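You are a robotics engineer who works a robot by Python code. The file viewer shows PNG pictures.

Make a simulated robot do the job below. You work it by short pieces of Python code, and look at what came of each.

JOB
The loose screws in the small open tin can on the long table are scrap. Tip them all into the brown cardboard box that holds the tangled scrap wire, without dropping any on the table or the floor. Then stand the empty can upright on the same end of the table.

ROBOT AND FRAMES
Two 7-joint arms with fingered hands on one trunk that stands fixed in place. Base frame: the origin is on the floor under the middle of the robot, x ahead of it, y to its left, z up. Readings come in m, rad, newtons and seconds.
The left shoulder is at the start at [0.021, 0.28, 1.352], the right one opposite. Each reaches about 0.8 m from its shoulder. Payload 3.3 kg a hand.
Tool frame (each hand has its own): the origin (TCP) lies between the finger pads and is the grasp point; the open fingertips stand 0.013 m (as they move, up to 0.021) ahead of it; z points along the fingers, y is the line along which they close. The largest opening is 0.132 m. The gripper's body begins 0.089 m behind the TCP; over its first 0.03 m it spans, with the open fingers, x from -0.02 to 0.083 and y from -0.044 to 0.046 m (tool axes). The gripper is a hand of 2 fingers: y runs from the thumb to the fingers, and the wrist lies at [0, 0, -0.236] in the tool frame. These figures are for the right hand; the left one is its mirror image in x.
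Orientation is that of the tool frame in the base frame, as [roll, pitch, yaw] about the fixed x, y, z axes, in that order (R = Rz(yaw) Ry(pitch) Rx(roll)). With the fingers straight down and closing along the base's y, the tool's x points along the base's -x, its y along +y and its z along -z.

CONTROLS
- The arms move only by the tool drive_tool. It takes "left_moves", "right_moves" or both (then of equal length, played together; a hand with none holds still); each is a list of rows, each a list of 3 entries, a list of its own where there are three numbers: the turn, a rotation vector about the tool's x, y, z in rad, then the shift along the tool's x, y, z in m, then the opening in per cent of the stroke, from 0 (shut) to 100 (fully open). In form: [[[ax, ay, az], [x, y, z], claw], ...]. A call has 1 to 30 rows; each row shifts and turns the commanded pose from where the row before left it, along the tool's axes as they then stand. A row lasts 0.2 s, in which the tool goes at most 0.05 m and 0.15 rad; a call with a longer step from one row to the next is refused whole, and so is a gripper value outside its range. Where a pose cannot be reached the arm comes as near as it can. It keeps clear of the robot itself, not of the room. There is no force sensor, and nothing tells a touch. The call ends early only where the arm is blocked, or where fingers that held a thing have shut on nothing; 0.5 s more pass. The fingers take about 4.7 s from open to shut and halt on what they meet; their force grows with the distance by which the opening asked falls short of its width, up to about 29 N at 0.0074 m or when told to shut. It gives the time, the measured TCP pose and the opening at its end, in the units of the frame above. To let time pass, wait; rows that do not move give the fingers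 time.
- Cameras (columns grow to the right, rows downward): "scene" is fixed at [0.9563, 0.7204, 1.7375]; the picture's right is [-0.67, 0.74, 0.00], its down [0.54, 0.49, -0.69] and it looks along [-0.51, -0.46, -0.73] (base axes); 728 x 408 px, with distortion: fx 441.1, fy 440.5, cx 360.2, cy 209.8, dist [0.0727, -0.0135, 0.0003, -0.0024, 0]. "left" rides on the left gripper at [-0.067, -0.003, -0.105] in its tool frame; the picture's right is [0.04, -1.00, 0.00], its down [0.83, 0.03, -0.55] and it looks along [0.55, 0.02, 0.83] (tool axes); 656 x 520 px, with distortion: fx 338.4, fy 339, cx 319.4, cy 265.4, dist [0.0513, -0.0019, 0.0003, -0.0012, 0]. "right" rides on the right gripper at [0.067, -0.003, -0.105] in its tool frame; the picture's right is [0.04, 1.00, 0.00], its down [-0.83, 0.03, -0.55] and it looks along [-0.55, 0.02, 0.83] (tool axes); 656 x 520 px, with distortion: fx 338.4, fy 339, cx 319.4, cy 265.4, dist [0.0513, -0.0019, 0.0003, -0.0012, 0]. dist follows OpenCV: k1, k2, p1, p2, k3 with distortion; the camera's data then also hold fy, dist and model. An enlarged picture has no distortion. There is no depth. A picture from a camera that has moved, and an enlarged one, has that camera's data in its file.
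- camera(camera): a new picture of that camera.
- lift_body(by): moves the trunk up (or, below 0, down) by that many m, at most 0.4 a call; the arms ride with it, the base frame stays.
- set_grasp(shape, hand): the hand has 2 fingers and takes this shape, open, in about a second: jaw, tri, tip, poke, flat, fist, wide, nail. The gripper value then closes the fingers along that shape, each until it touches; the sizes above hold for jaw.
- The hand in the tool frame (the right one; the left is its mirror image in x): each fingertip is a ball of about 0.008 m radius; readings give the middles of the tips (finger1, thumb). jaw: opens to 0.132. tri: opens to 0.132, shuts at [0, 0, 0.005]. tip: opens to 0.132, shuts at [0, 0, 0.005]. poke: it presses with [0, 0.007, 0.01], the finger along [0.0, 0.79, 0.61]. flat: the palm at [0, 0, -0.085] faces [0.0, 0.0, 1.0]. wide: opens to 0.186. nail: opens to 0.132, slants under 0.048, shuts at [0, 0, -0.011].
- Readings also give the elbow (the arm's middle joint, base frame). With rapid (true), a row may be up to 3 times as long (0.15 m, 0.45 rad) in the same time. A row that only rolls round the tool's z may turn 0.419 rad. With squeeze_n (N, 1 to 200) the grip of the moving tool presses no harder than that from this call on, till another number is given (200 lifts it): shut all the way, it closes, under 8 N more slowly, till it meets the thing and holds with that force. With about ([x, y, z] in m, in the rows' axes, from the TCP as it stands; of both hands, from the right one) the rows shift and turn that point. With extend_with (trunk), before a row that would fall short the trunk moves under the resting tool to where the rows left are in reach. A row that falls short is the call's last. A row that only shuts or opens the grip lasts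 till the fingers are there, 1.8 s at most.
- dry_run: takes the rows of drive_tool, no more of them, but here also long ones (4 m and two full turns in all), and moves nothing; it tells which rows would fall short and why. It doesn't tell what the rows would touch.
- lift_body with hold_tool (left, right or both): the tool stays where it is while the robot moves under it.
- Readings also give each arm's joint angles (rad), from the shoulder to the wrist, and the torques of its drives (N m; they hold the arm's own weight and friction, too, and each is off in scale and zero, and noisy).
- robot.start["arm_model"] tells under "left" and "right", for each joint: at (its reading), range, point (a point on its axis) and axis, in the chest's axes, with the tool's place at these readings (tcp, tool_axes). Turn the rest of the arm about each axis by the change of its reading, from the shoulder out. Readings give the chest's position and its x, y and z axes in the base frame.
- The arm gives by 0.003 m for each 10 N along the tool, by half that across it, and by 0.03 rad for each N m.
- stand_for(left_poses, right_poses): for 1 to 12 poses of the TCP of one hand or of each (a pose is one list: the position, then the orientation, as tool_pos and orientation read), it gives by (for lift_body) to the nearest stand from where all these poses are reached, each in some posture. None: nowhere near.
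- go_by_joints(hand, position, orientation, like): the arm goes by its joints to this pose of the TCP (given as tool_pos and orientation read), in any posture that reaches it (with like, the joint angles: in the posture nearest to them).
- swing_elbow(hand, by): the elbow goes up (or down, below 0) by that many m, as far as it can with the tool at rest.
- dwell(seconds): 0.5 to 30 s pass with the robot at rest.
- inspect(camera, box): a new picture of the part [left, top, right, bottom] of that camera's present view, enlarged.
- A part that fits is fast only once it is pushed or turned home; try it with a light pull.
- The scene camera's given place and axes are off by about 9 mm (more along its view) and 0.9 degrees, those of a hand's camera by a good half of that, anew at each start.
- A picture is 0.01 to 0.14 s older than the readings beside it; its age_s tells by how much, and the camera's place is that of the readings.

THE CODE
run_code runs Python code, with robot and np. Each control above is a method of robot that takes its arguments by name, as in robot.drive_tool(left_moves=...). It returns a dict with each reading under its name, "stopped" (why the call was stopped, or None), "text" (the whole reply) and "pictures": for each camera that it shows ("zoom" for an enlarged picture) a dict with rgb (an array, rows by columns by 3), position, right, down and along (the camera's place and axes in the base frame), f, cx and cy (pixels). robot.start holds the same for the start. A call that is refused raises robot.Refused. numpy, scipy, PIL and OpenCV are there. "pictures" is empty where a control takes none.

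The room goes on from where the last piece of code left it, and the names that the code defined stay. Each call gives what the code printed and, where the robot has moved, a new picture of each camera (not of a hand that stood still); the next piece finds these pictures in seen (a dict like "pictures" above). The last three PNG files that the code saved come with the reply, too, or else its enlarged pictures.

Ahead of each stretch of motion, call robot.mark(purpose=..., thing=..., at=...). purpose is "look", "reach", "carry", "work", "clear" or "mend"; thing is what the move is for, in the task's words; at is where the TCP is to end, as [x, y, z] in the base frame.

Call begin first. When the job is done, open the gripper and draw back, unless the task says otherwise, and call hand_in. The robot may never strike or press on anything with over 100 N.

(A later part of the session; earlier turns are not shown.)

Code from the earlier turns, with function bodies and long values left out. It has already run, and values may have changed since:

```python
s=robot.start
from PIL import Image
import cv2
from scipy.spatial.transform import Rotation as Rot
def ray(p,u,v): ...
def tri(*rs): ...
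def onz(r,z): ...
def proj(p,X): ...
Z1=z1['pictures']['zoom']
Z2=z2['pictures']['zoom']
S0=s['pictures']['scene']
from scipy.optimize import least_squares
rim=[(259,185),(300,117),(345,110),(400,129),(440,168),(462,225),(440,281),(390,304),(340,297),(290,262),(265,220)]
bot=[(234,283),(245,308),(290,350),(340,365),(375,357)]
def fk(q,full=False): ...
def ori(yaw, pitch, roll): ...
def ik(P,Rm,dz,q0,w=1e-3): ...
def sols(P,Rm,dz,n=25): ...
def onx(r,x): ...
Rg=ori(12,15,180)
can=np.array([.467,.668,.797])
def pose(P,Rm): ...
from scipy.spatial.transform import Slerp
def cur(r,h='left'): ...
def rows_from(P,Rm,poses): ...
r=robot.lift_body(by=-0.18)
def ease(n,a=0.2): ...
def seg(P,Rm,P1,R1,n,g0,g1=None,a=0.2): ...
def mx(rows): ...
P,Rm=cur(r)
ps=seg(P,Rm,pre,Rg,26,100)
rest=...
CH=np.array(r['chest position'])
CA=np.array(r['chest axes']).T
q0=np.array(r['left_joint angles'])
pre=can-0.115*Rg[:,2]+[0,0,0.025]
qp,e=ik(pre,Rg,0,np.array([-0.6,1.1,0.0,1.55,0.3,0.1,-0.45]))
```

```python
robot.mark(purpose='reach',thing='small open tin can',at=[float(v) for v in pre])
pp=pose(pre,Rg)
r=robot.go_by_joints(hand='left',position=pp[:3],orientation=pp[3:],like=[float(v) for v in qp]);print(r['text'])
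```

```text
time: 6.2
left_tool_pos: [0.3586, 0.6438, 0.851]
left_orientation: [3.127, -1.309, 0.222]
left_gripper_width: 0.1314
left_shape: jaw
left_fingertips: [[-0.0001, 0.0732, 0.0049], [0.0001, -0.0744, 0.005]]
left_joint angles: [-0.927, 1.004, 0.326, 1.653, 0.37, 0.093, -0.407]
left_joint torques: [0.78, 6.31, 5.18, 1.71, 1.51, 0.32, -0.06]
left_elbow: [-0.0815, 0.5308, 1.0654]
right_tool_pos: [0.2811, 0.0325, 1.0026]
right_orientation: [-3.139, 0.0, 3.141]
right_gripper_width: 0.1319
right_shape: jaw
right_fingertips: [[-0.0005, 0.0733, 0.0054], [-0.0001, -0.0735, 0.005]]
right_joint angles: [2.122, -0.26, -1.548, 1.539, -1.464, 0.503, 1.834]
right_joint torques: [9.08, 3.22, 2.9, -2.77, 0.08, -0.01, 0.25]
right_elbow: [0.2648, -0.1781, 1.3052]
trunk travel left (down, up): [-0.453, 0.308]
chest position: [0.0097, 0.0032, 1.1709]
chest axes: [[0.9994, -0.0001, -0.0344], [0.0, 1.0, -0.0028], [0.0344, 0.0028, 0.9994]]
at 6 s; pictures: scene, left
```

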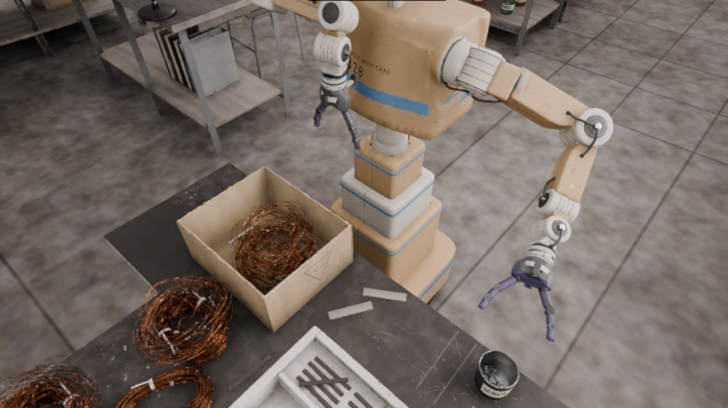

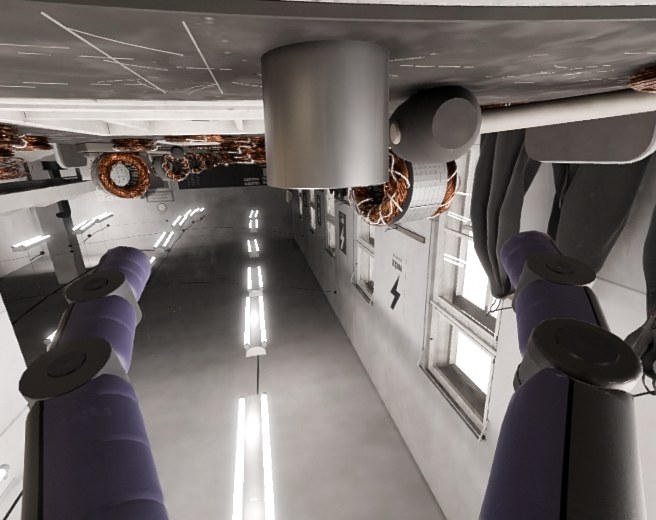

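```python
L1=seen['left']
z8=robot.inspect(camera='left',box=[200,0,500,238]);Z8=z8['pictures']['zoom']
im=Z8['rgb'].copy()
for zz in(.768,.831):
    for a in np.linspace(0,2*np.pi,60):
        u,v=proj(Z8,[.467+.0396*np.cos(a),.668+.0396*np.sin(a),zz]);cv2.circle(im,(int(round(u)),int(round(v))),1,(0,255,0),-1)
Image.fromarray(im).save('ov.png')
```

```text
at 6 s; pictures: ov.png
```

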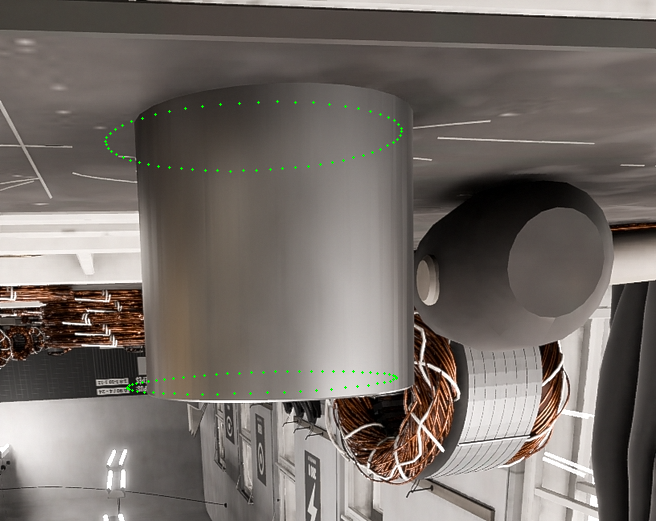

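```python
Lb=[(150,109),(200,92),(260,84),(320,83),(380,91),(405,102)]
Lt=[(165,399),(220,402),(300,400),(360,396),(400,390)]
Ls=[(136,130),(141,260),(146,390),(412,115),(413,240),(413,380)]
def cam_adj(C,d):
    Q=Rot.from_rotvec(d[3:]).as_matrix();D=dict(C)
    D['position']=C['position']+d[:3]
    for k in('right','down','along'):D[k]=Q@C[k]
    return D
def ringd(C,q,c,rad,z):
    a=np.linspace(0,2*np.pi,1500);X=np.c_[c[0]+rad*np.cos(a),c[1]+rad*np.sin(a),np.full_like(a,z)]
    o,d=ray(C,*q);return np.min(np.linalg.norm(np.cross(X-o,d),axis=1))
def hitz(C,q,c,rad):
    o,d=ray(C,*q);h=d[:2];w=o[:2]-c
    A=h@h;B=w@h;Cc=w@w-rad**2;t=(-B-np.sqrt(max(B*B-A*Cc,0)))/A
    return (o+t*d)[2]
def f(p):
    c=p[:2];rb,rt,z0,h=p[2:6];A=cam_adj(Z1,p[6:12]);B=cam_adj(Z8,p[12:18])
    e=[np.hypot(*(onz(ray(A,*q),z0+h)[:2]-c))-rt for q in rim]+[np.hypot(*(onz(ray(A,*q),z0)[:2]-c))-rb for q in bot]
    e+=[hitz(B,q,c,rb)-z0 for q in Lb]+[hitz(B,q,c,rt)-z0-h for q in Lt]
    for q in Ls:
        o,d=ray(B,*q);t=((c-o[:2])@d[:2])/(d[:2]@d[:2]);X=o+t*d
        e.append(np.hypot(*(X[:2]-c))-(rb+(rt-rb)*(X[2]-z0)/h))
    return np.r_[np.array(e)/0.0005,p[6:9]/.006,p[9:12]/.009,p[12:15]/.003,p[15:18]/.005,(z0-.768)/.004]
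o=least_squares(f,np.r_[.467,.668,.037,.0396,.768,.07,np.zeros(12)],x_scale=0.01);print(o.x);print(np.round(o.fun,1))
# hand-camera check with the finger tips
P,Rm=cur(r)
for t in r['left_fingertips']: print(proj(L1,P+Rm@t), proj(seen['scene'],P+Rm@t))
B=cam_adj(Z8,o.x[12:18])
for q in [(0,29),(300,41),(650,49)]: print('edge',onz(ray(B,*q),o.x[4]))
print('mallet',onz(ray(B,520,180),o.x[4]))
z9=robot.inspect(camera='scene',box=[440,240,600,408])
```

```text
[ 0.4667  0.6734  0.0369  0.0395  0.7654  0.0694 -0.0006  0.0002 -0.0002  0.0053  0.0023 -0.0003  0.0002 -0.      0.0015 -0.0011 -0.0009 -0.    ]
[-0.7  1.2  0.6 -0.4 -1.3  0.6 -0.1  0.3  0.7 -0.1 -0.7  0.4  0.1 -1.1  0.3  0.6  0.5 -0.  -0.1 -0.3 -0.3  0.   0.1  0.2 -0.   0.1 -0.2 -0.4 -0.
  0.4  0.1  0.1 -0.4 -0.1  0.  -0.   0.6  0.3 -0.   0.1 -0.   0.5 -0.2 -0.2 -0.  -0.6]
[120.4519 257.9313] [483.1383 308.5417]
[515.3302 244.5864] [550.3342 340.2307]
edge [0.4023 0.6105 0.7654]
edge [0.4037 0.6652 0.7654]
edge [0.4022 0.7389 0.7654]
mallet [0.5516 0.7939 0.7654]
at 6 s; pictures: 031_zoom.png
```

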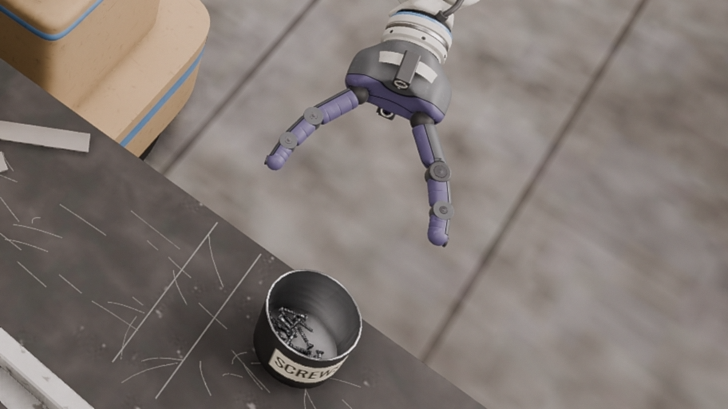

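```python
Z9=z9['pictures']['zoom']
T=[P+Rm@t for t in r['left_fingertips']]
print([proj(Z9,t) for t in T])
za=robot.inspect(camera='left',box=[50,210,190,321])['pictures']['zoom']
zb=robot.inspect(camera='left',box=[470,200,610,311])['pictures']['zoom']
ims=[]
for C,t in((za,T[0]),(zb,T[1])):
    im=C['rgb'].copy();d=t-C['position'];d/=np.linalg.norm(d);e1=np.cross(d,[0,0,1]);e1/=np.linalg.norm(e1);e2=np.cross(d,e1)
    for a in np.linspace(0,6.28,40):
        u,v=proj(C,t+.008*(np.cos(a)*e1+np.sin(a)*e2));cv2.circle(im,(int(u),int(v)),1,(0,255,0),-1)
    print(proj(C,t));ims.append(im)
Image.fromarray(np.hstack([i[:515] for i in ims])).save('tips.png')
```

```text
[array([276.9165, 168.4769]), array([437.6924, 243.3336])]
[324.4497 225.0701]
[221.9144 209.5579]
at 6 s; pictures: tips.png
```

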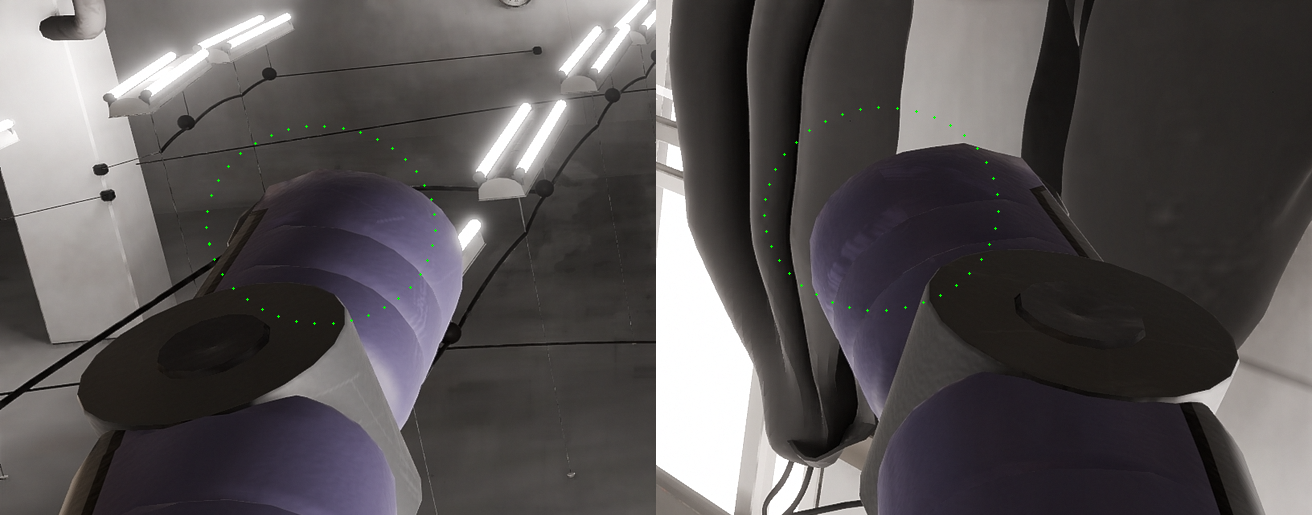

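```python
def f2(p):
    e=[]
    for C,d,q,t in((za,p[12:18],(350,270),T[0]),(zb,p[12:18],(268,249),T[1]),(Z9,p[6:12],(275,161),T[0]),(Z9,p[6:12],(437,237),T[1])):
        oo,dd=ray(cam_adj(C,d),*q);e+=list(np.cross(t-oo,dd)/0.001)
    return np.r_[f(p),e]
o=least_squares(f2,o.x,x_scale=0.01);print(o.x);print(np.round(o.fun,1))
dS=o.x[6:12];dL=o.x[12:18]
B=cam_adj(Z8,dL)
for q in [(0,29),(300,41),(650,49)]: print('edge',onz(ray(B,*q),o.x[4]))
for q in [(167,0),(728,402)]: print(onz(ray(cam_adj(Z1,dS),*q),o.x[4]))
for q in [(348,35),(537,163),(351,315),(165,153)]: print(onz(ray(cam_adj(Z2,dS),*q),o.x[4]+.15))
```

```text
[ 0.4716  0.6721  0.0371  0.0395  0.7609  0.0698 -0.001  -0.001  -0.0018  0.0054 -0.0034  0.0002  0.0037 -0.0016 -0.0025 -0.0004  0.0005 -0.0002]
[-0.7  1.1  0.3 -0.8 -1.6  0.6 -0.   0.3  0.6 -0.2 -0.8  0.3  0.  -1.2  0.2  0.4  0.3 -0.1 -0.2 -0.3 -0.3 -0.1  0.1  0.3  0.1  0.2 -0.  -0.4  0.3
  1.   0.2  0.4 -0.1 -0.2 -0.2 -0.3  0.6 -0.4  0.   1.2 -0.5 -0.8 -0.1  0.1 -0.  -1.8 -0.3 -0.3  0.8 -0.1  0.2 -0.2 -0.9  0.5  0.5  0.4  0.4 -0.3]
edge [0.4067 0.6089 0.7609]
edge [0.4083 0.6639 0.7609]
edge [0.4069 0.7383 0.7609]
[0.4088 0.5544 0.7609]
[0.4064 0.8211 0.7609]
[ 0.444  -0.1056  0.9109]
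[0.4397 0.2264 0.9109]
[0.7121 0.2255 0.9109]
[ 0.7175 -0.1019  0.9109]
at 6 s; pictures: none, as the robot has not moved
```

```python
G=np.array([.4715,.6715,.794])
P,Rm=cur(r)
rest=[(G,Rg,100),(G+[0,0,.1],Rg,100),(np.array([.56,.35,1.0]),ori(-18,15,180),100),(np.array([.55,.04,1.0]),ori(-45,15,180),100),(np.array([.56,.04,.98]),ori(-45,12,90),100),(np.array([.575,.06,.97]),ori(-45,10,15),100)]
d=robot.dry_run(left_moves=rows_from(P,Rm,rest));print(d['text'])
def bez(pts,t):
    pts=[np.array(p,float) for p in pts]
    while len(pts)>1: pts=[a+(b-a)*t for a,b in zip(pts,pts[1:])]
    return pts[0]
if d['text'].startswith('every row'):
    sl=Slerp([0,1],Rot.from_matrix([Rm,Rg]))
    ps=[(bez([P,G-0.05*Rg[:,2],G],t),sl(min(t,1)).as_matrix(),100-16*t) for t in ease(9,.3)]
    robot.mark(purpose='reach',thing='small open tin can',at=[float(v) for v in G])
    r=robot.drive_tool(left_moves=rows_from(P,Rm,ps));print(r['text'])
    z=robot.inspect(camera='scene',box=[430,310,590,408])
```

```text
every row is in reach
left fingertips at the last pose, as now bent (base frame): [[0.632, 0.106, 0.987], [0.526, 0.009, 0.948]]
time: 8.5
left_tool_pos: [0.4722, 0.6731, 0.7946]
left_orientation: [-3.132, -1.309, 0.206]
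left_gripper_width: 0.1106
left_shape: jaw
left_fingertips: [[0.0005, 0.0632, 0.0049], [0.0008, -0.0644, 0.0054]]
left_joint angles: [-0.058, 0.925, -0.148, 1.058, 0.136, 0.239, -0.543]
left_joint torques: [5.98, 11.68, 4.52, 2.43, 1.22, 0.41, 0.0]
left_elbow: [0.0367, 0.5081, 0.9878]
right_tool_pos: [0.2812, 0.0325, 1.0026]
right_orientation: [-3.139, 0.0, 3.141]
right_gripper_width: 0.1319
right_shape: jaw
right_fingertips: [[-0.0005, 0.0733, 0.0054], [-0.0001, -0.0735, 0.005]]
right_joint angles: [2.122, -0.26, -1.546, 1.543, -1.464, 0.503, 1.838]
right_joint torques: [9.33, 2.74, 2.99, -3.04, 0.02, -0.04, 0.21]
right_elbow: [0.2659, -0.1776, 1.3083]
left joints allow a turn about the tool's z of: [3.665, -6.283]
trunk travel left (down, up): [-0.453, 0.308]
chest position: [0.0086, 0.0027, 1.1706]
chest axes: [[0.9994, -0.0002, -0.0351], [0.0, 1.0, -0.0029], [0.0351, 0.0029, 0.9994]]
at 8 s; pictures: scene, left, 036_zoom.png
```

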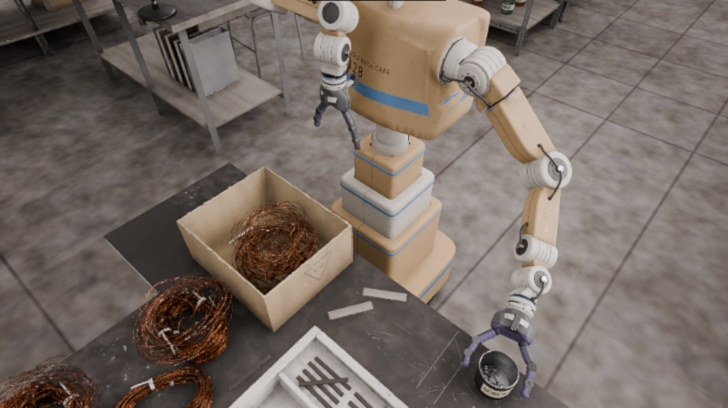

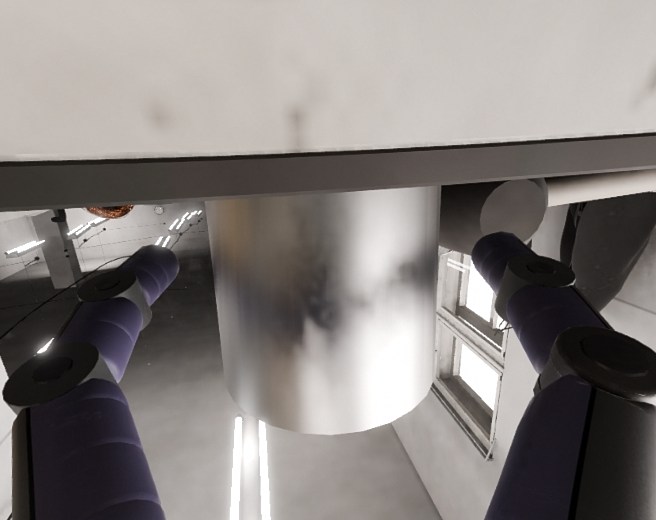

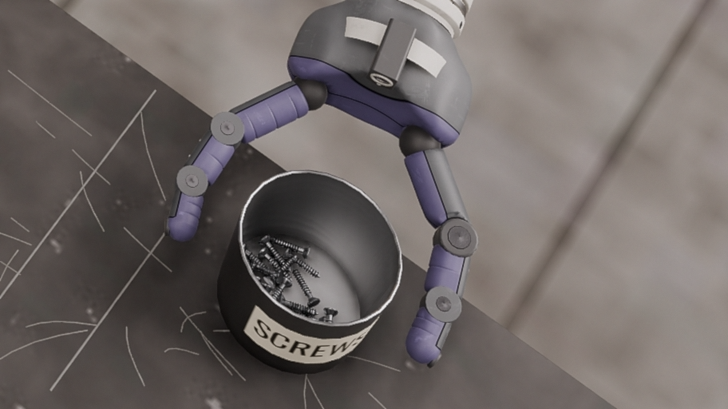

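```python
robot.mark(purpose='reach',thing='small open tin can',at=[float(v) for v in G])
r=robot.drive_tool(left_moves=[[[0,0,0],[0,0,0],0]],squeeze_n=25);print(r['text'])
z=robot.inspect(camera='scene',box=[430,310,590,408])
```

```text
time: 11.0
left_tool_pos: [0.4721, 0.6733, 0.7943]
left_orientation: [-3.134, -1.308, 0.209]
left_gripper_width: 0.0677
left_shape: jaw
left_fingertips: [[0.0001, 0.0399, 0.0051], [0.0002, -0.0436, 0.0042]]
left_joint angles: [-0.058, 0.925, -0.148, 1.058, 0.134, 0.237, -0.543]
left_joint torques: [5.52, 12.18, 4.38, 3.01, 1.39, 0.43, -0.02]
left_elbow: [0.0395, 0.5119, 0.9874]
right_tool_pos: [0.2813, 0.0327, 1.0025]
right_orientation: [-3.139, 0.0, 3.141]
right_gripper_width: 0.1319
right_shape: jaw
right_fingertips: [[-0.0005, 0.0733, 0.0054], [-0.0001, -0.0735, 0.005]]
right_joint angles: [2.122, -0.26, -1.546, 1.543, -1.464, 0.503, 1.838]
right_joint torques: [9.21, 3.42, 3.14, -2.38, 0.06, -0.09, 0.24]
right_elbow: [0.2659, -0.1776, 1.3083]
left joints allow a turn about the tool's z of: [3.665, -6.283]
trunk travel left (down, up): [-0.453, 0.308]
chest position: [0.0086, 0.0028, 1.1706]
chest axes: [[0.9994, -0.0001, -0.0352], [0.0, 1.0, -0.003], [0.0352, 0.003, 0.9994]]
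at 11 s; pictures: scene, left, 039_zoom.png
```

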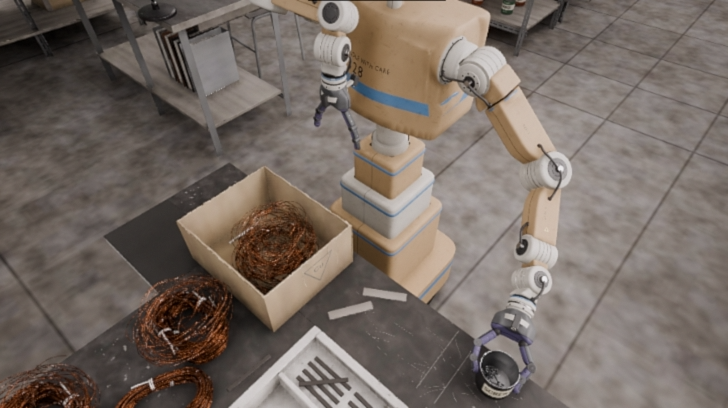

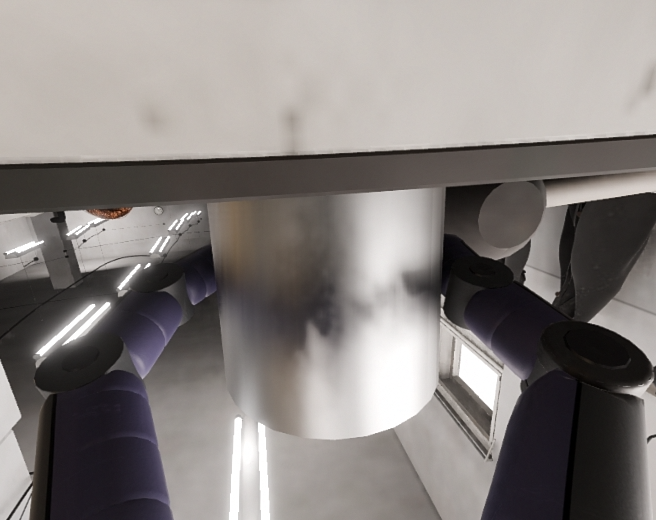

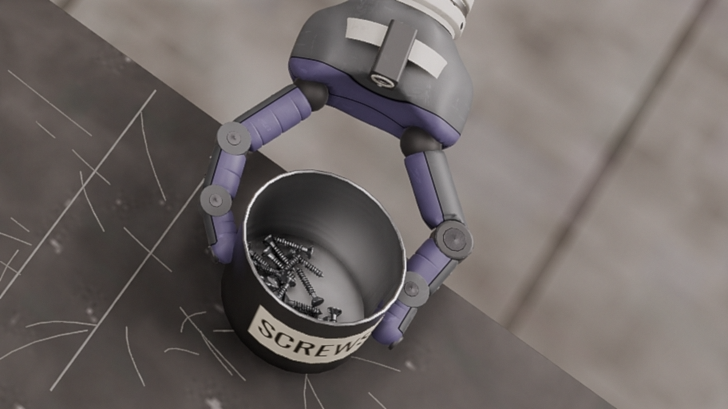

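```python
Lg=seen['left'];Pg,Rgm=cur(r)
P1=G+[0.0,-0.005,0.09]
robot.mark(purpose='carry',thing='small open tin can',at=[float(v) for v in P1])
ps=seg(G,Rg,P1,Rg,6,0,a=.4)
r=robot.drive_tool(left_moves=rows_from(G,Rg,ps));print(r['text'])
z=robot.inspect(camera='scene',box=[420,300,600,408])
```

```text
time: 13.3
left_tool_pos: [0.4703, 0.6684, 0.8832]
left_orientation: [-3.132, -1.308, 0.207]
left_gripper_width: 0.0677
left_shape: jaw
left_fingertips: [[0.0006, 0.0408, 0.0049], [0.0002, -0.0436, 0.0042]]
left_joint angles: [-0.372, 1.136, 0.084, 1.436, 0.127, 0.003, -0.367]
left_joint torques: [5.07, 12.15, 6.33, 1.92, 2.01, 0.47, 0.0]
left_elbow: [0.0055, 0.5462, 1.0499]
right_tool_pos: [0.2813, 0.0326, 1.0025]
right_orientation: [-3.139, 0.0, 3.141]
right_gripper_width: 0.1319
right_shape: jaw
right_fingertips: [[-0.0005, 0.0733, 0.0054], [-0.0001, -0.0735, 0.005]]
right_joint angles: [2.122, -0.26, -1.546, 1.545, -1.464, 0.503, 1.838]
right_joint torques: [9.31, 3.9, 3.03, -2.64, 0.06, -0.01, 0.19]
right_elbow: [0.2632, -0.1784, 1.3073]
left joints allow a turn about the tool's z of: [2.967, -6.283]
trunk travel left (down, up): [-0.453, 0.308]
chest position: [0.0086, 0.003, 1.1706]
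chest axes: [[0.9994, -0.0001, -0.0352], [0.0, 1.0, -0.0032], [0.0352, 0.0032, 0.9994]]
at 13 s; pictures: scene, left, 042_zoom.png
```

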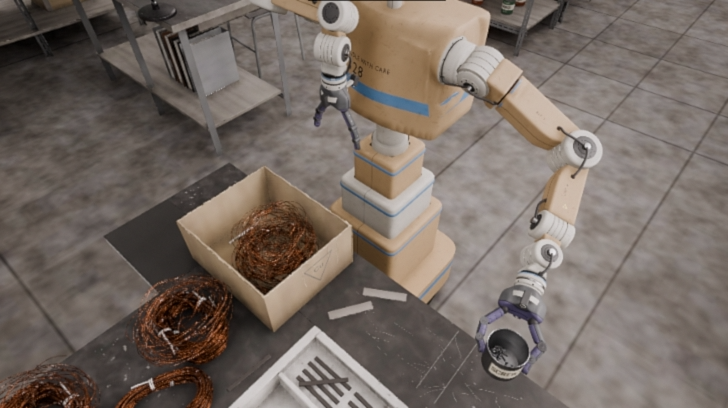

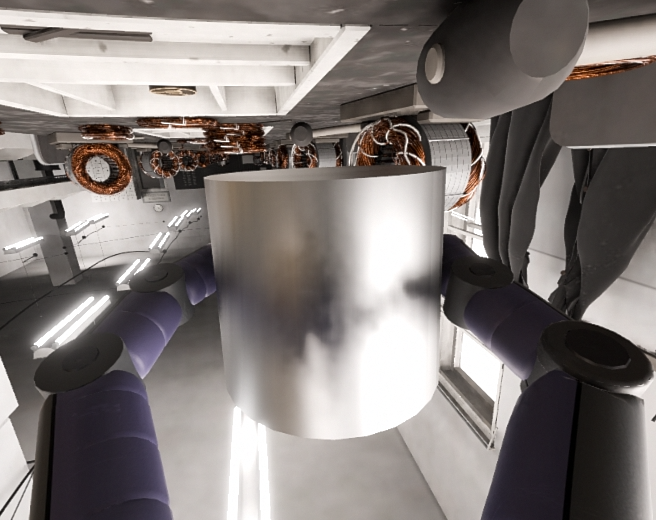

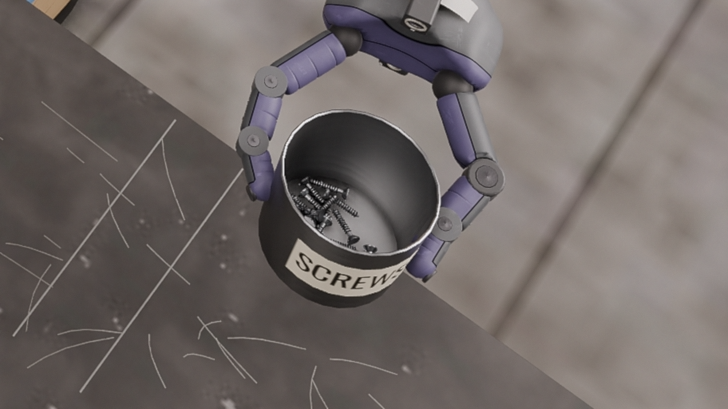

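```python
aT=Rg.T@[0,0,1];cT=np.array([0,-.001,-.004])
def lip(P,Rm):
    a=Rm@aT;d=np.array([0,0,-1.])+a[2]*a;d/=max(np.linalg.norm(d),1e-9)
    return P+Rm@cT+.038*a+.0395*d,np.degrees(np.arccos(a[2]))
def sm(t): t=np.clip(t,0,1);return t*t*(3-2*t)
P2=np.array([.545,.035,1.005])
ps=[]
for t in ease(24,.28):
    p=bez([P1,[.50,.60,1.02],[.57,.30,1.04],P2],t)
    ps.append((p,ori(12-57*(P1[1]-p[1])/(P1[1]-P2[1]),15,180-30*sm((t-.76)/.24)),0))
rows=rows_from(P1,Rg,ps);print(mx(rows))
for p,rr,g in ps[::2]: print(p,'cam',p+rr@[-.083,0,-.089],'wrist',p+rr@[0,0,-.236],round(lip(p,rr)[1]))
carry=ps
def pourpose(roll):
    u=(150-roll)/135
    Rm=ori(-45,15-7*u,roll)
    p=np.array([.545,.035,0])+np.array([.018,.010,0])*sm((u-.45)/.55)
    p[2]=1.005-.025*sm(u/.55)
    return p,Rm,0
for ro in(150,120,90,75,60,45,30,15):
    p,rr,_=pourpose(ro);print(ro,p,*lip(p,rr))
d=robot.dry_run(left_moves=rows_from(P1,Rg,ps+[pourpose(x) for x in(120,90,60,40,15)]));print(d['text'])
if d['text'].startswith('every row') and mx(rows)[0]<.15 and mx(rows)[1]<.05:
    robot.mark(purpose='carry',thing='tin can with the loose screws, to the brown cardboard box',at=[float(v) for v in P2])
    r=robot.drive_tool(left_moves=rows);print(r['text'])
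    u,v=proj(S0,P2);z=robot.inspect(camera='scene',box=[int(u-60),int(v-36),int(u+60),int(v+32)])
```

```text
(np.float64(0.14785099995887363), np.float64(0.04625762692495129), 24)
[0.4719 0.6656 0.8857] cam [0.3667 0.6434 0.8286] wrist [0.2488 0.6185 0.9468] 0
[0.475  0.6577 0.8993] cam [0.3696 0.6369 0.8421] wrist [0.2514 0.6134 0.9604] 0
[0.482  0.6373 0.9239] cam [0.3759 0.6198 0.8668] wrist [0.257  0.6002 0.985 ] 0
[0.4938 0.5958 0.9551] cam [0.3868 0.5853 0.898 ] wrist [0.2669 0.5735 1.0162] 0
[0.5079 0.536  0.9822] cam [0.4005 0.5356 0.9251] wrist [0.28   0.5351 1.0433] 0
[0.5218 0.4645 1.0016] cam [0.415  0.4762 0.9445] wrist [0.2952 0.4893 1.0627] 0
[0.5342 0.3838 1.0139] cam [0.4298 0.4089 0.9568] wrist [0.3126 0.4371 1.075 ] 0
[0.5439 0.2964 1.0196] cam [0.4438 0.3356 0.9624] wrist [0.3316 0.3796 1.0807] 0
[0.5494 0.2048 1.0192] cam [0.4552 0.2564 0.9621] wrist [0.3514 0.3176 1.0803] 1
[0.5499 0.1214 1.0143] cam [0.4502 0.1661 0.9608] wrist [0.3684 0.2592 1.0754] 17
[0.5475 0.0659 1.0088] cam [0.4436 0.1077 0.961 ] wrist [0.3786 0.2191 1.0699] 27
[0.5453 0.0384 1.0054] cam [0.4418 0.0825 0.959 ] wrist [0.3833 0.1987 1.0665] 29
150 [0.545 0.035 1.005] [0.5776 0.0784 1.0197] 28.95502437185985
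120 [0.545  0.035  0.9961] [0.5734 0.0815 0.9828] 58.00104725637693
90 [0.545  0.035  0.9824] [0.5623 0.0725 0.9448] 86.9435134156103
75 [0.5467 0.036  0.98  ] [0.5571 0.065  0.9337] 101.27020772830505
60 [0.5512 0.0384 0.98  ] [0.5547 0.057  0.9279] 115.38534749692997
45 [0.5566 0.0414 0.98  ] [0.5545 0.0482 0.9253] 129.0922632860014
30 [0.5611 0.0439 0.98  ] [0.5568 0.0386 0.9258] 141.9266819224088
15 [0.563 0.045 0.98 ] [0.5632 0.0299 0.9284] 152.61203582605233
every row is in reach
left fingertips at the last pose, as now bent (base frame): [[0.596, 0.069, 0.988], [0.535, 0.014, 0.966]]
time: 18.4
left_tool_pos: [0.5454, 0.0366, 1.0033]
left_orientation: [2.068, -0.992, 0.357]
left_gripper_width: 0.0676
left_shape: jaw
left_fingertips: [[-0.0001, 0.0395, 0.0056], [0.0002, -0.0436, 0.0042]]
left_joint angles: [0.735, 0.415, -0.634, 1.848, -0.628, -0.545, -0.049]
left_joint torques: [13.65, 0.35, 4.78, 4.48, 1.55, 0.65, 0.01]
left_elbow: [0.2205, 0.3821, 0.9776]
right_tool_pos: [0.2813, 0.0324, 1.0025]
right_orientation: [-3.139, 0.0, 3.141]
right_gripper_width: 0.1319
right_shape: jaw
right_fingertips: [[-0.0005, 0.0733, 0.0054], [-0.0001, -0.0735, 0.005]]
right_joint angles: [2.124, -0.269, -1.546, 1.538, -1.464, 0.503, 1.84]
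right_joint torques: [9.27, 2.94, 3.61, -2.61, 0.05, -0.06, 0.16]
right_elbow: [0.2622, -0.1768, 1.3106]
left joints allow a turn about the tool's z of: [3.316, -3.491]
trunk travel left (down, up): [-0.453, 0.308]
chest position: [0.0113, 0.0017, 1.1712]
chest axes: [[0.9993, 0.0, -0.0361], [0.0, 1.0, -0.0012], [0.0361, 0.0012, 0.9993]]
at 19 s; pictures: scene, left, 046_zoom.png
```

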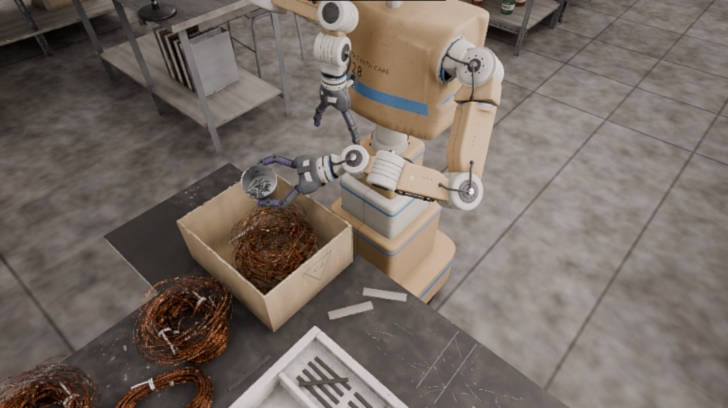

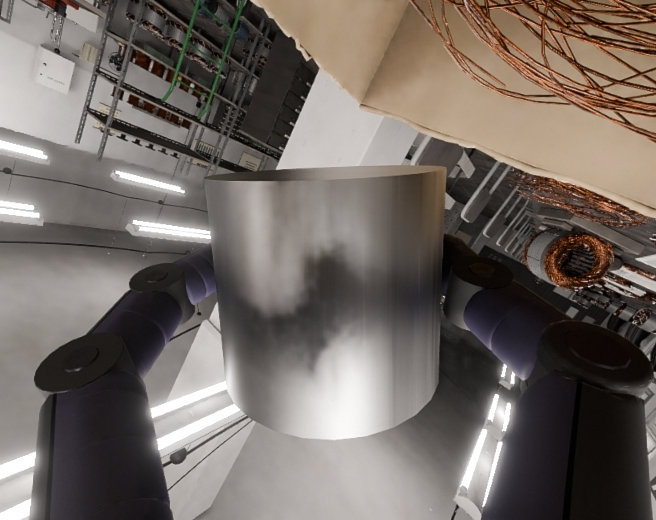

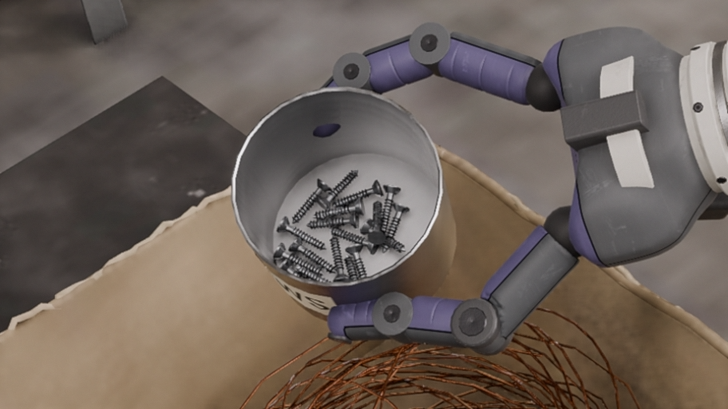

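```python
zr0=robot.inspect(camera='right',box=[130,330,530,520])['pictures']['zoom']
steps=np.array([3,5.5,7,7.5,7.5,7,6,5,4.5]+[3.6]*13+[4,4.5,5,5.5,5.5,5,3.5,2]);steps*=135/steps.sum()
ps=[pourpose(150-c) for c in np.cumsum(steps)]
rows=rows_from(carry[-1][0],carry[-1][1],ps);print(mx(rows))
robot.mark(purpose='work',thing='tip the loose screws from the tin can into the brown cardboard box',at=[float(v) for v in ps[-1][0]])
r=robot.drive_tool(left_moves=rows);print(r['text']);pour=ps
z=robot.inspect(camera='scene',box=[160,150,380,340])
z=robot.inspect(camera='right',box=[130,330,530,520])
```

```text
(np.float64(0.13126976717286562), np.float64(0.0035057947910538405), 30)
time: 25.1
left_tool_pos: [0.5638, 0.0448, 0.98]
left_orientation: [2.078, 1.278, 1.276]
left_gripper_width: 0.0676
left_shape: jaw
left_fingertips: [[-0.0001, 0.0395, 0.0056], [0.0002, -0.0436, 0.0042]]
left_joint angles: [0.457, 0.019, -0.089, 1.681, -0.831, -0.489, 1.737]
left_joint torques: [12.56, -1.85, 0.87, 5.44, 0.7, 0.94, 0.07]
left_elbow: [0.1709, 0.2816, 0.9164]
right_tool_pos: [0.2812, 0.0324, 1.0025]
right_orientation: [-3.139, -0.002, 3.141]
right_gripper_width: 0.1319
right_shape: jaw
right_fingertips: [[-0.0005, 0.0733, 0.0054], [-0.0001, -0.0735, 0.005]]
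right_joint angles: [2.124, -0.269, -1.546, 1.536, -1.464, 0.504, 1.838]
right_joint torques: [9.01, 3.03, 3.35, -2.51, 0.0, -0.03, 0.2]
right_elbow: [0.2635, -0.1774, 1.3068]
left joints allow a turn about the tool's z of: [5.934, -1.047]
trunk travel left (down, up): [-0.453, 0.308]
chest position: [0.0111, 0.0015, 1.1713]
chest axes: [[0.9994, 0.0, -0.036], [0.0, 1.0, -0.001], [0.036, 0.001, 0.9994]]
at 25 s; pictures: scene, left, 048_zoom.png, 050_zoom.png, 051_zoom.png
```

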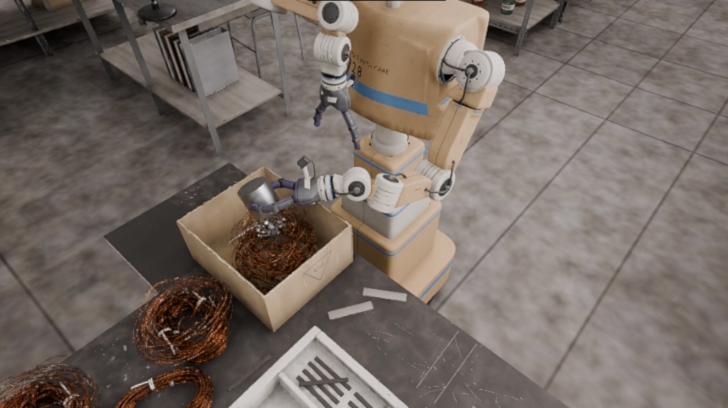

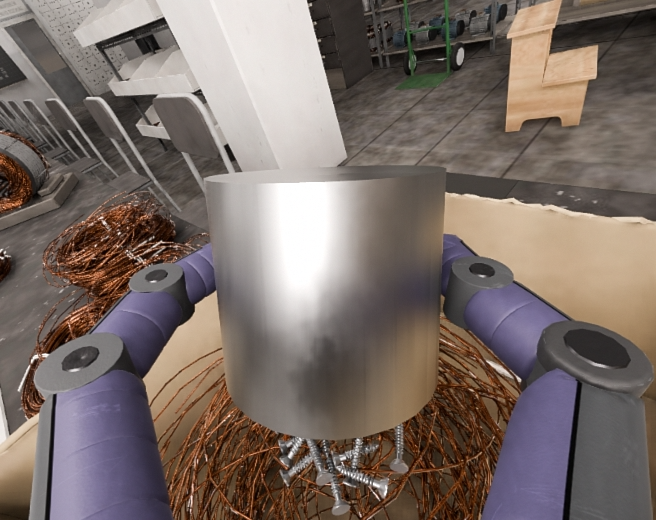

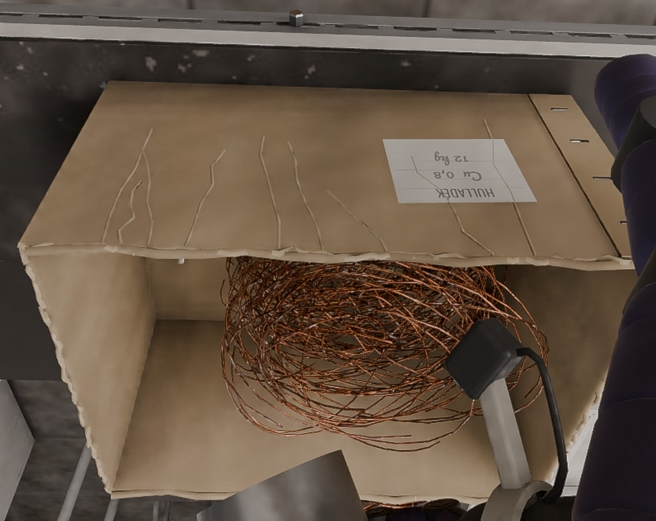

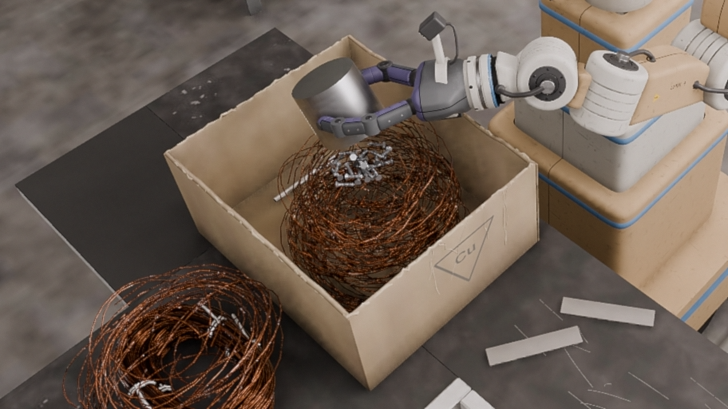

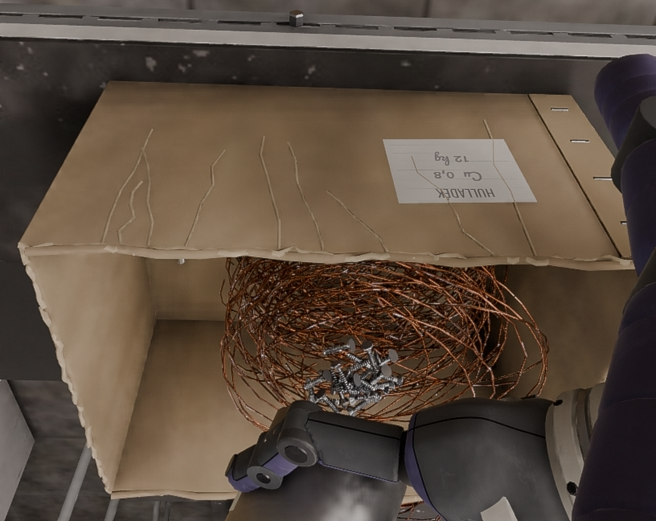

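```python
ps=[pourpose(15+120*t) for t in ease(19,.15)]
rows=rows_from(pour[-1][0],pour[-1][1],ps);print(mx(rows))
d=robot.dry_run(left_moves=rows);print(d['text'])
robot.mark(purpose='work',thing='turn the emptied tin can back upright over the box',at=[float(v) for v in ps[-1][0]])
r=robot.drive_tool(left_moves=rows);print(r['text']);back=ps
u,v=proj(S0,ps[-1][0]);zc=robot.inspect(camera='scene',box=[int(u-60),int(v-36),int(u+60),int(v+32)])['pictures']['zoom']
zd=robot.inspect(camera='scene',box=[200,195,350,280])['pictures']['zoom']
ze=robot.inspect(camera='right',box=[250,360,470,520])['pictures']['zoom']
```

```text
(np.float64(0.1297944329575435), np.float64(0.003736858943769073), 19)
every row is in reach
left fingertips at the last pose, as now bent (base frame): [[0.534, 0.007, 1.026], [0.565, 0.06, 0.969]]
time: 29.1
left_tool_pos: [0.5461, 0.0345, 1.0001]
left_orientation: [1.92, -0.753, 0.539]
left_gripper_width: 0.0676
left_shape: jaw
left_fingertips: [[-0.0001, 0.0395, 0.0056], [0.0002, -0.0436, 0.0042]]
left_joint angles: [0.691, 0.379, -0.583, 1.841, -0.634, -0.546, 0.154]
left_joint torques: [12.89, 0.5, 4.23, 4.98, 1.55, 0.6, 0.03]
left_elbow: [0.2145, 0.372, 0.9664]
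right_tool_pos: [0.2813, 0.0325, 1.0025]
right_orientation: [-3.139, 0.0, 3.141]
right_gripper_width: 0.1319
right_shape: jaw
right_fingertips: [[-0.0005, 0.0733, 0.0054], [-0.0001, -0.0735, 0.005]]
right_joint angles: [2.124, -0.269, -1.546, 1.538, -1.464, 0.503, 1.84]
right_joint torques: [9.68, 3.29, 3.27, -2.71, 0.03, -0.01, 0.26]
right_elbow: [0.2631, -0.178, 1.3085]
left joints allow a turn about the tool's z of: [3.665, -3.142]
trunk travel left (down, up): [-0.453, 0.308]
chest position: [0.0113, 0.0018, 1.1712]
chest axes: [[0.9993, 0.0, -0.0361], [0.0, 1.0, -0.0013], [0.0361, 0.0013, 0.9993]]
at 29 s; pictures: scene, left, 055_zoom.png, 056_zoom.png, 057_zoom.png
```

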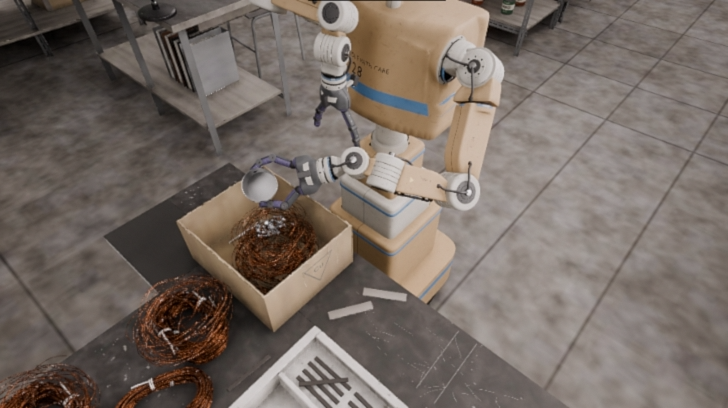

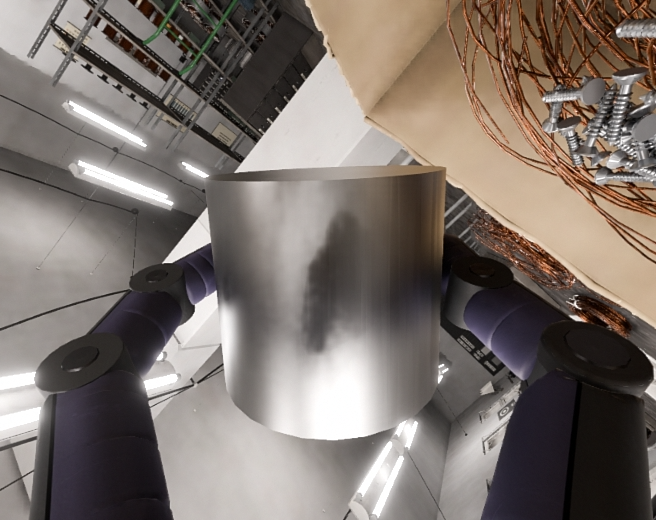

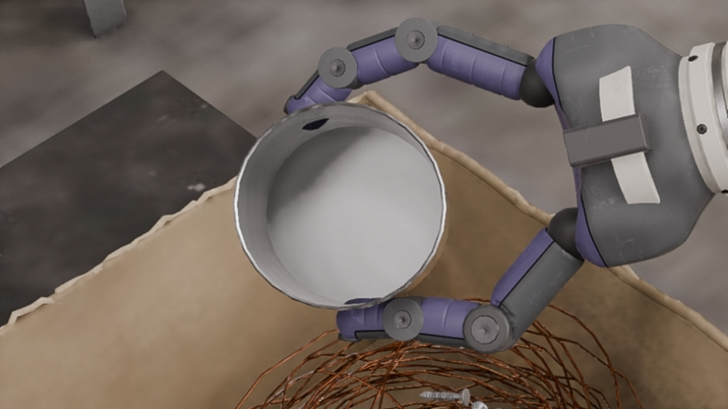

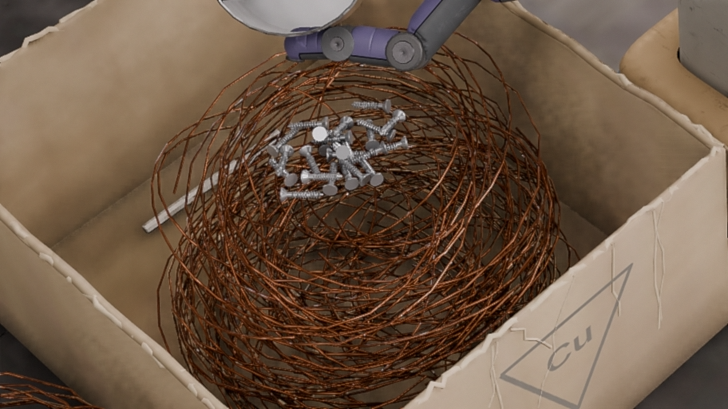

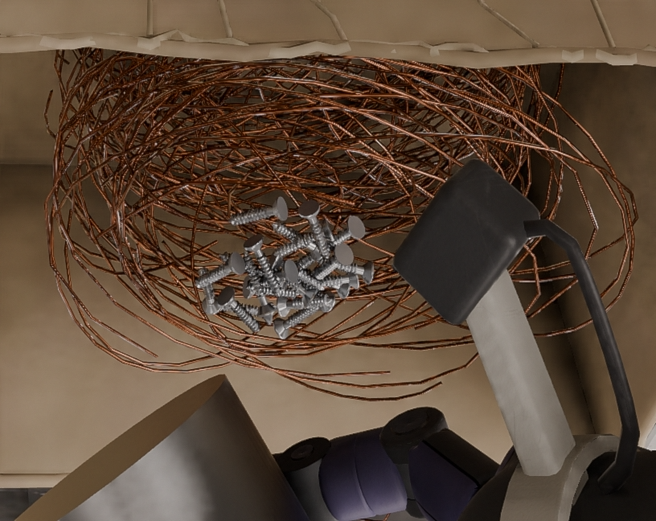

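```python
print('heap',tri(ray(cam_adj(zd,dS),335,155),ray(ze,285,275)))
Pb,Rb,_=back[-1]
P3=G+[0,0,0.05]
ps=[]
for t in ease(23,.25):
    p=bez([Pb,[.57,.30,1.07],[G[0],G[1],1.03],P3],t)
    ps.append((p,ori(12-57*(G[1]-p[1])/(G[1]-Pb[1]),15-(7*15/135)*(1-sm(t/.4)),135+45*sm(t/.55)),0))
# one flowing path: resample with the last straight descent
from scipy.interpolate import interp1d
tt=np.linspace(0,1,200);dense=[bez([Pb,[.57,.30,1.07],[G[0],G[1],1.03],P3],t) for t in tt]+[P3+(G+[0,0,-.0003]-P3)*k for k in np.linspace(0,1,21)[1:]]
dense=np.array(dense);sl_=np.r_[0,np.cumsum(np.linalg.norm(np.diff(dense,axis=0),axis=1))]
v=np.array([.15,.35,.55,.75,.9]+[1]*13+[.95,.88,.8,.7,.6,.5,.4,.3,.22,.15,.09,.04]);ss=np.cumsum(v)/v.sum()*sl_[-1]
ps=[]
for q in ss:
    p=interp1d(sl_,dense,axis=0)(min(q,sl_[-1]));t=q/sl_[-1]
    ps.append((p,ori(12-57*(G[1]-p[1])/(G[1]-Pb[1]),15-(7*15/135)*(1-sm(t/.4)),135+45*sm(t/.5)),0))
rows=rows_from(Pb,Rb,ps);print(mx(rows))
for p,rr,g in ps[1::2]: print(p,'cam',p+rr@[-.083,0,-.089],round(lip(p,rr)[1]) if (rr@aT)[2]<1 else 0)
d=robot.dry_run(left_moves=rows);print(d['text'])
if d['text'].startswith('every row') and mx(rows)[0]<.15 and mx(rows)[1]<.05:
    robot.mark(purpose='carry',thing='empty tin can, to stand upright on the same end of the table',at=[float(v) for v in ps[-1][0]])
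    r=robot.drive_tool(left_moves=rows);print(r['text']);place=ps
    z=robot.inspect(camera='scene',box=[430,310,590,408])
```

```text
heap (array([0.5769, 0.0754, 0.9051]), [0.0007, 0.0007])
(np.float64(0.11033603106747171), np.float64(0.036603087525742935), 30)
[0.5465 0.0527 1.0067] cam [0.4331 0.0796 0.9714] 43
[0.5487 0.0993 1.0163] cam [0.4352 0.1209 0.9781] 40
[0.5484 0.1681 1.0264] cam [0.4372 0.1873 0.9809] 31
[0.5445 0.2409 1.0321] cam [0.4369 0.2627 0.9795] 19
[0.5375 0.3138 1.0328] cam [0.4326 0.339  0.9765] 8
[0.5281 0.3862 1.0282] cam [0.4233 0.4099 0.971 ] 1
[0.5168 0.4577 1.0173] cam [0.4101 0.4711 0.9601] 0
[0.5039 0.5272 0.9984] cam [0.3965 0.5289 0.9413] 0
[0.4903 0.5923 0.9682] cam [0.3832 0.5831 0.911 ] 0
[0.4788 0.6423 0.9256] cam [0.3728 0.6248 0.8684] 0
[0.4726 0.6672 0.8775] cam [0.3674 0.6455 0.8204] 0
[0.4715 0.6715 0.8376] cam [0.3664 0.6492 0.7805] 0
[0.4715 0.6715 0.812 ] cam [0.3664 0.6492 0.7549] 0
[0.4715 0.6715 0.7985] cam [0.3664 0.6492 0.7413] 0
[0.4715 0.6715 0.7937] cam [0.3664 0.6492 0.7366] 0
every row is in reach
left fingertips at the last pose, as now bent (base frame): [[0.484, 0.635, 0.792], [0.466, 0.717, 0.792]]
time: 35.4
left_tool_pos: [0.4713, 0.6737, 0.7938]
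left_orientation: [-3.129, -1.304, 0.201]
left_gripper_width: 0.0676
left_shape: jaw
left_fingertips: [[-0.0002, 0.0408, 0.0055], [0.0002, -0.0436, 0.0042]]
left_joint angles: [-0.061, 0.855, 0.031, 1.052, -0.026, 0.25, -0.698]
left_joint torques: [5.58, 11.57, 3.78, 3.32, 1.04, 0.45, -0.02]
left_elbow: [0.0364, 0.5028, 0.9773]
right_tool_pos: [0.2813, 0.0325, 1.0026]
right_orientation: [-3.139, 0.0, 3.141]
right_gripper_width: 0.1319
right_shape: jaw
right_fingertips: [[-0.0005, 0.0733, 0.0054], [-0.0001, -0.0735, 0.005]]
right_joint angles: [2.121, -0.26, -1.546, 1.545, -1.464, 0.501, 1.838]
right_joint torques: [9.18, 3.13, 3.52, -2.8, 0.01, -0.03, 0.21]
right_elbow: [0.2665, -0.1779, 1.3085]
left joints allow a turn about the tool's z of: [3.665, -6.283]
trunk travel left (down, up): [-0.453, 0.308]
chest position: [0.0096, 0.0033, 1.1705]
chest axes: [[0.9994, -0.0001, -0.035], [0.0, 1.0, -0.0029], [0.035, 0.0029, 0.9994]]
at 35 s; pictures: scene, left, 061_zoom.png
```

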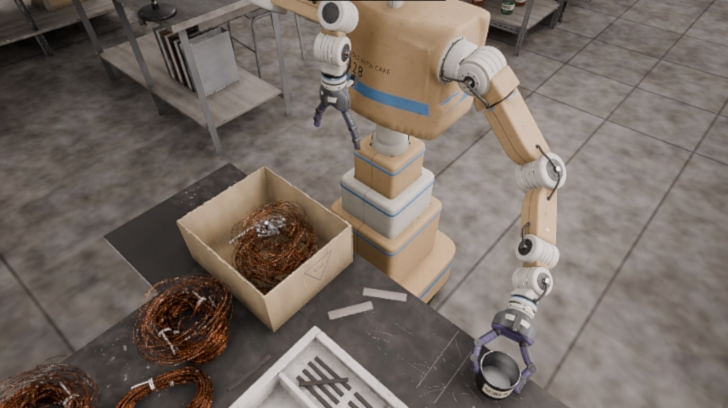

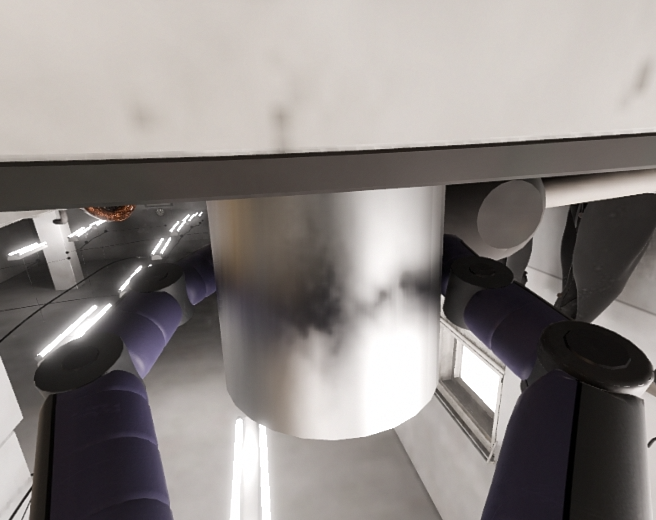

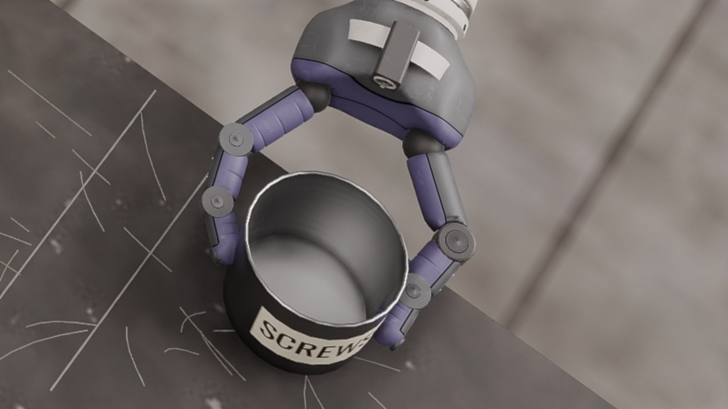

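```python
Pe=G-0.125*Rg[:,2]+[0,0,0.045]
P0=place[-1][0]
ps=[(P0,Rg,88)]+[(bez([P0,G-0.06*Rg[:,2],Pe],t),Rg,min(100,88+40*t)) for t in ease(8,.35)]
rows=rows_from(P0,Rg,ps);rows[0]=[[0,0,0],[0,0,0],88]
d=robot.dry_run(left_moves=rows);print(d['text'])
robot.mark(purpose='clear',thing='empty tin can',at=[float(v) for v in Pe])
r=robot.drive_tool(left_moves=rows);print(r['text'])
zf=robot.inspect(camera='scene',box=[300,260,620,408])['pictures']['zoom']
zg=robot.inspect(camera='scene',box=[210,195,330,262])['pictures']['zoom']
zh=robot.inspect(camera='right',box=[290,400,400,487])['pictures']['zoom']
```

```text
every row is in reach
left fingertips at the last pose, as now bent (base frame): [[0.367, 0.608, 0.87], [0.348, 0.691, 0.87]]
time: 38.7
left_tool_pos: [0.3532, 0.6475, 0.8702]
left_orientation: [-3.129, -1.303, 0.199]
left_gripper_width: 0.1308
left_shape: jaw
left_fingertips: [[0.0001, 0.0738, 0.0048], [0.0004, -0.0747, 0.0039]]
left_joint angles: [-0.895, 0.85, 0.564, 1.728, 0.079, 0.086, -0.531]
left_joint torques: [-0.9, 6.6, 5.54, 3.2, 1.47, 0.43, -0.05]
left_elbow: [-0.1044, 0.5122, 1.0434]
right_tool_pos: [0.2813, 0.0327, 1.0024]
right_orientation: [-3.139, -0.002, 3.141]
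right_gripper_width: 0.1319
right_shape: jaw
right_fingertips: [[-0.0005, 0.0733, 0.0054], [-0.0001, -0.0735, 0.005]]
right_joint angles: [2.121, -0.262, -1.55, 1.539, -1.463, 0.503, 1.833]
right_joint torques: [9.5, 3.52, 2.94, -2.06, 0.0, -0.13, 0.28]
right_elbow: [0.2637, -0.1775, 1.3059]
left joints allow a turn about the tool's z of: [2.618, -4.363]
trunk travel left (down, up): [-0.453, 0.308]
chest position: [0.0087, 0.004, 1.1709]
chest axes: [[0.9994, -0.0001, -0.0343], [0.0, 1.0, -0.0028], [0.0343, 0.0028, 0.9994]]
at 39 s; pictures: scene, left, 065_zoom.png, 066_zoom.png, 067_zoom.png
```

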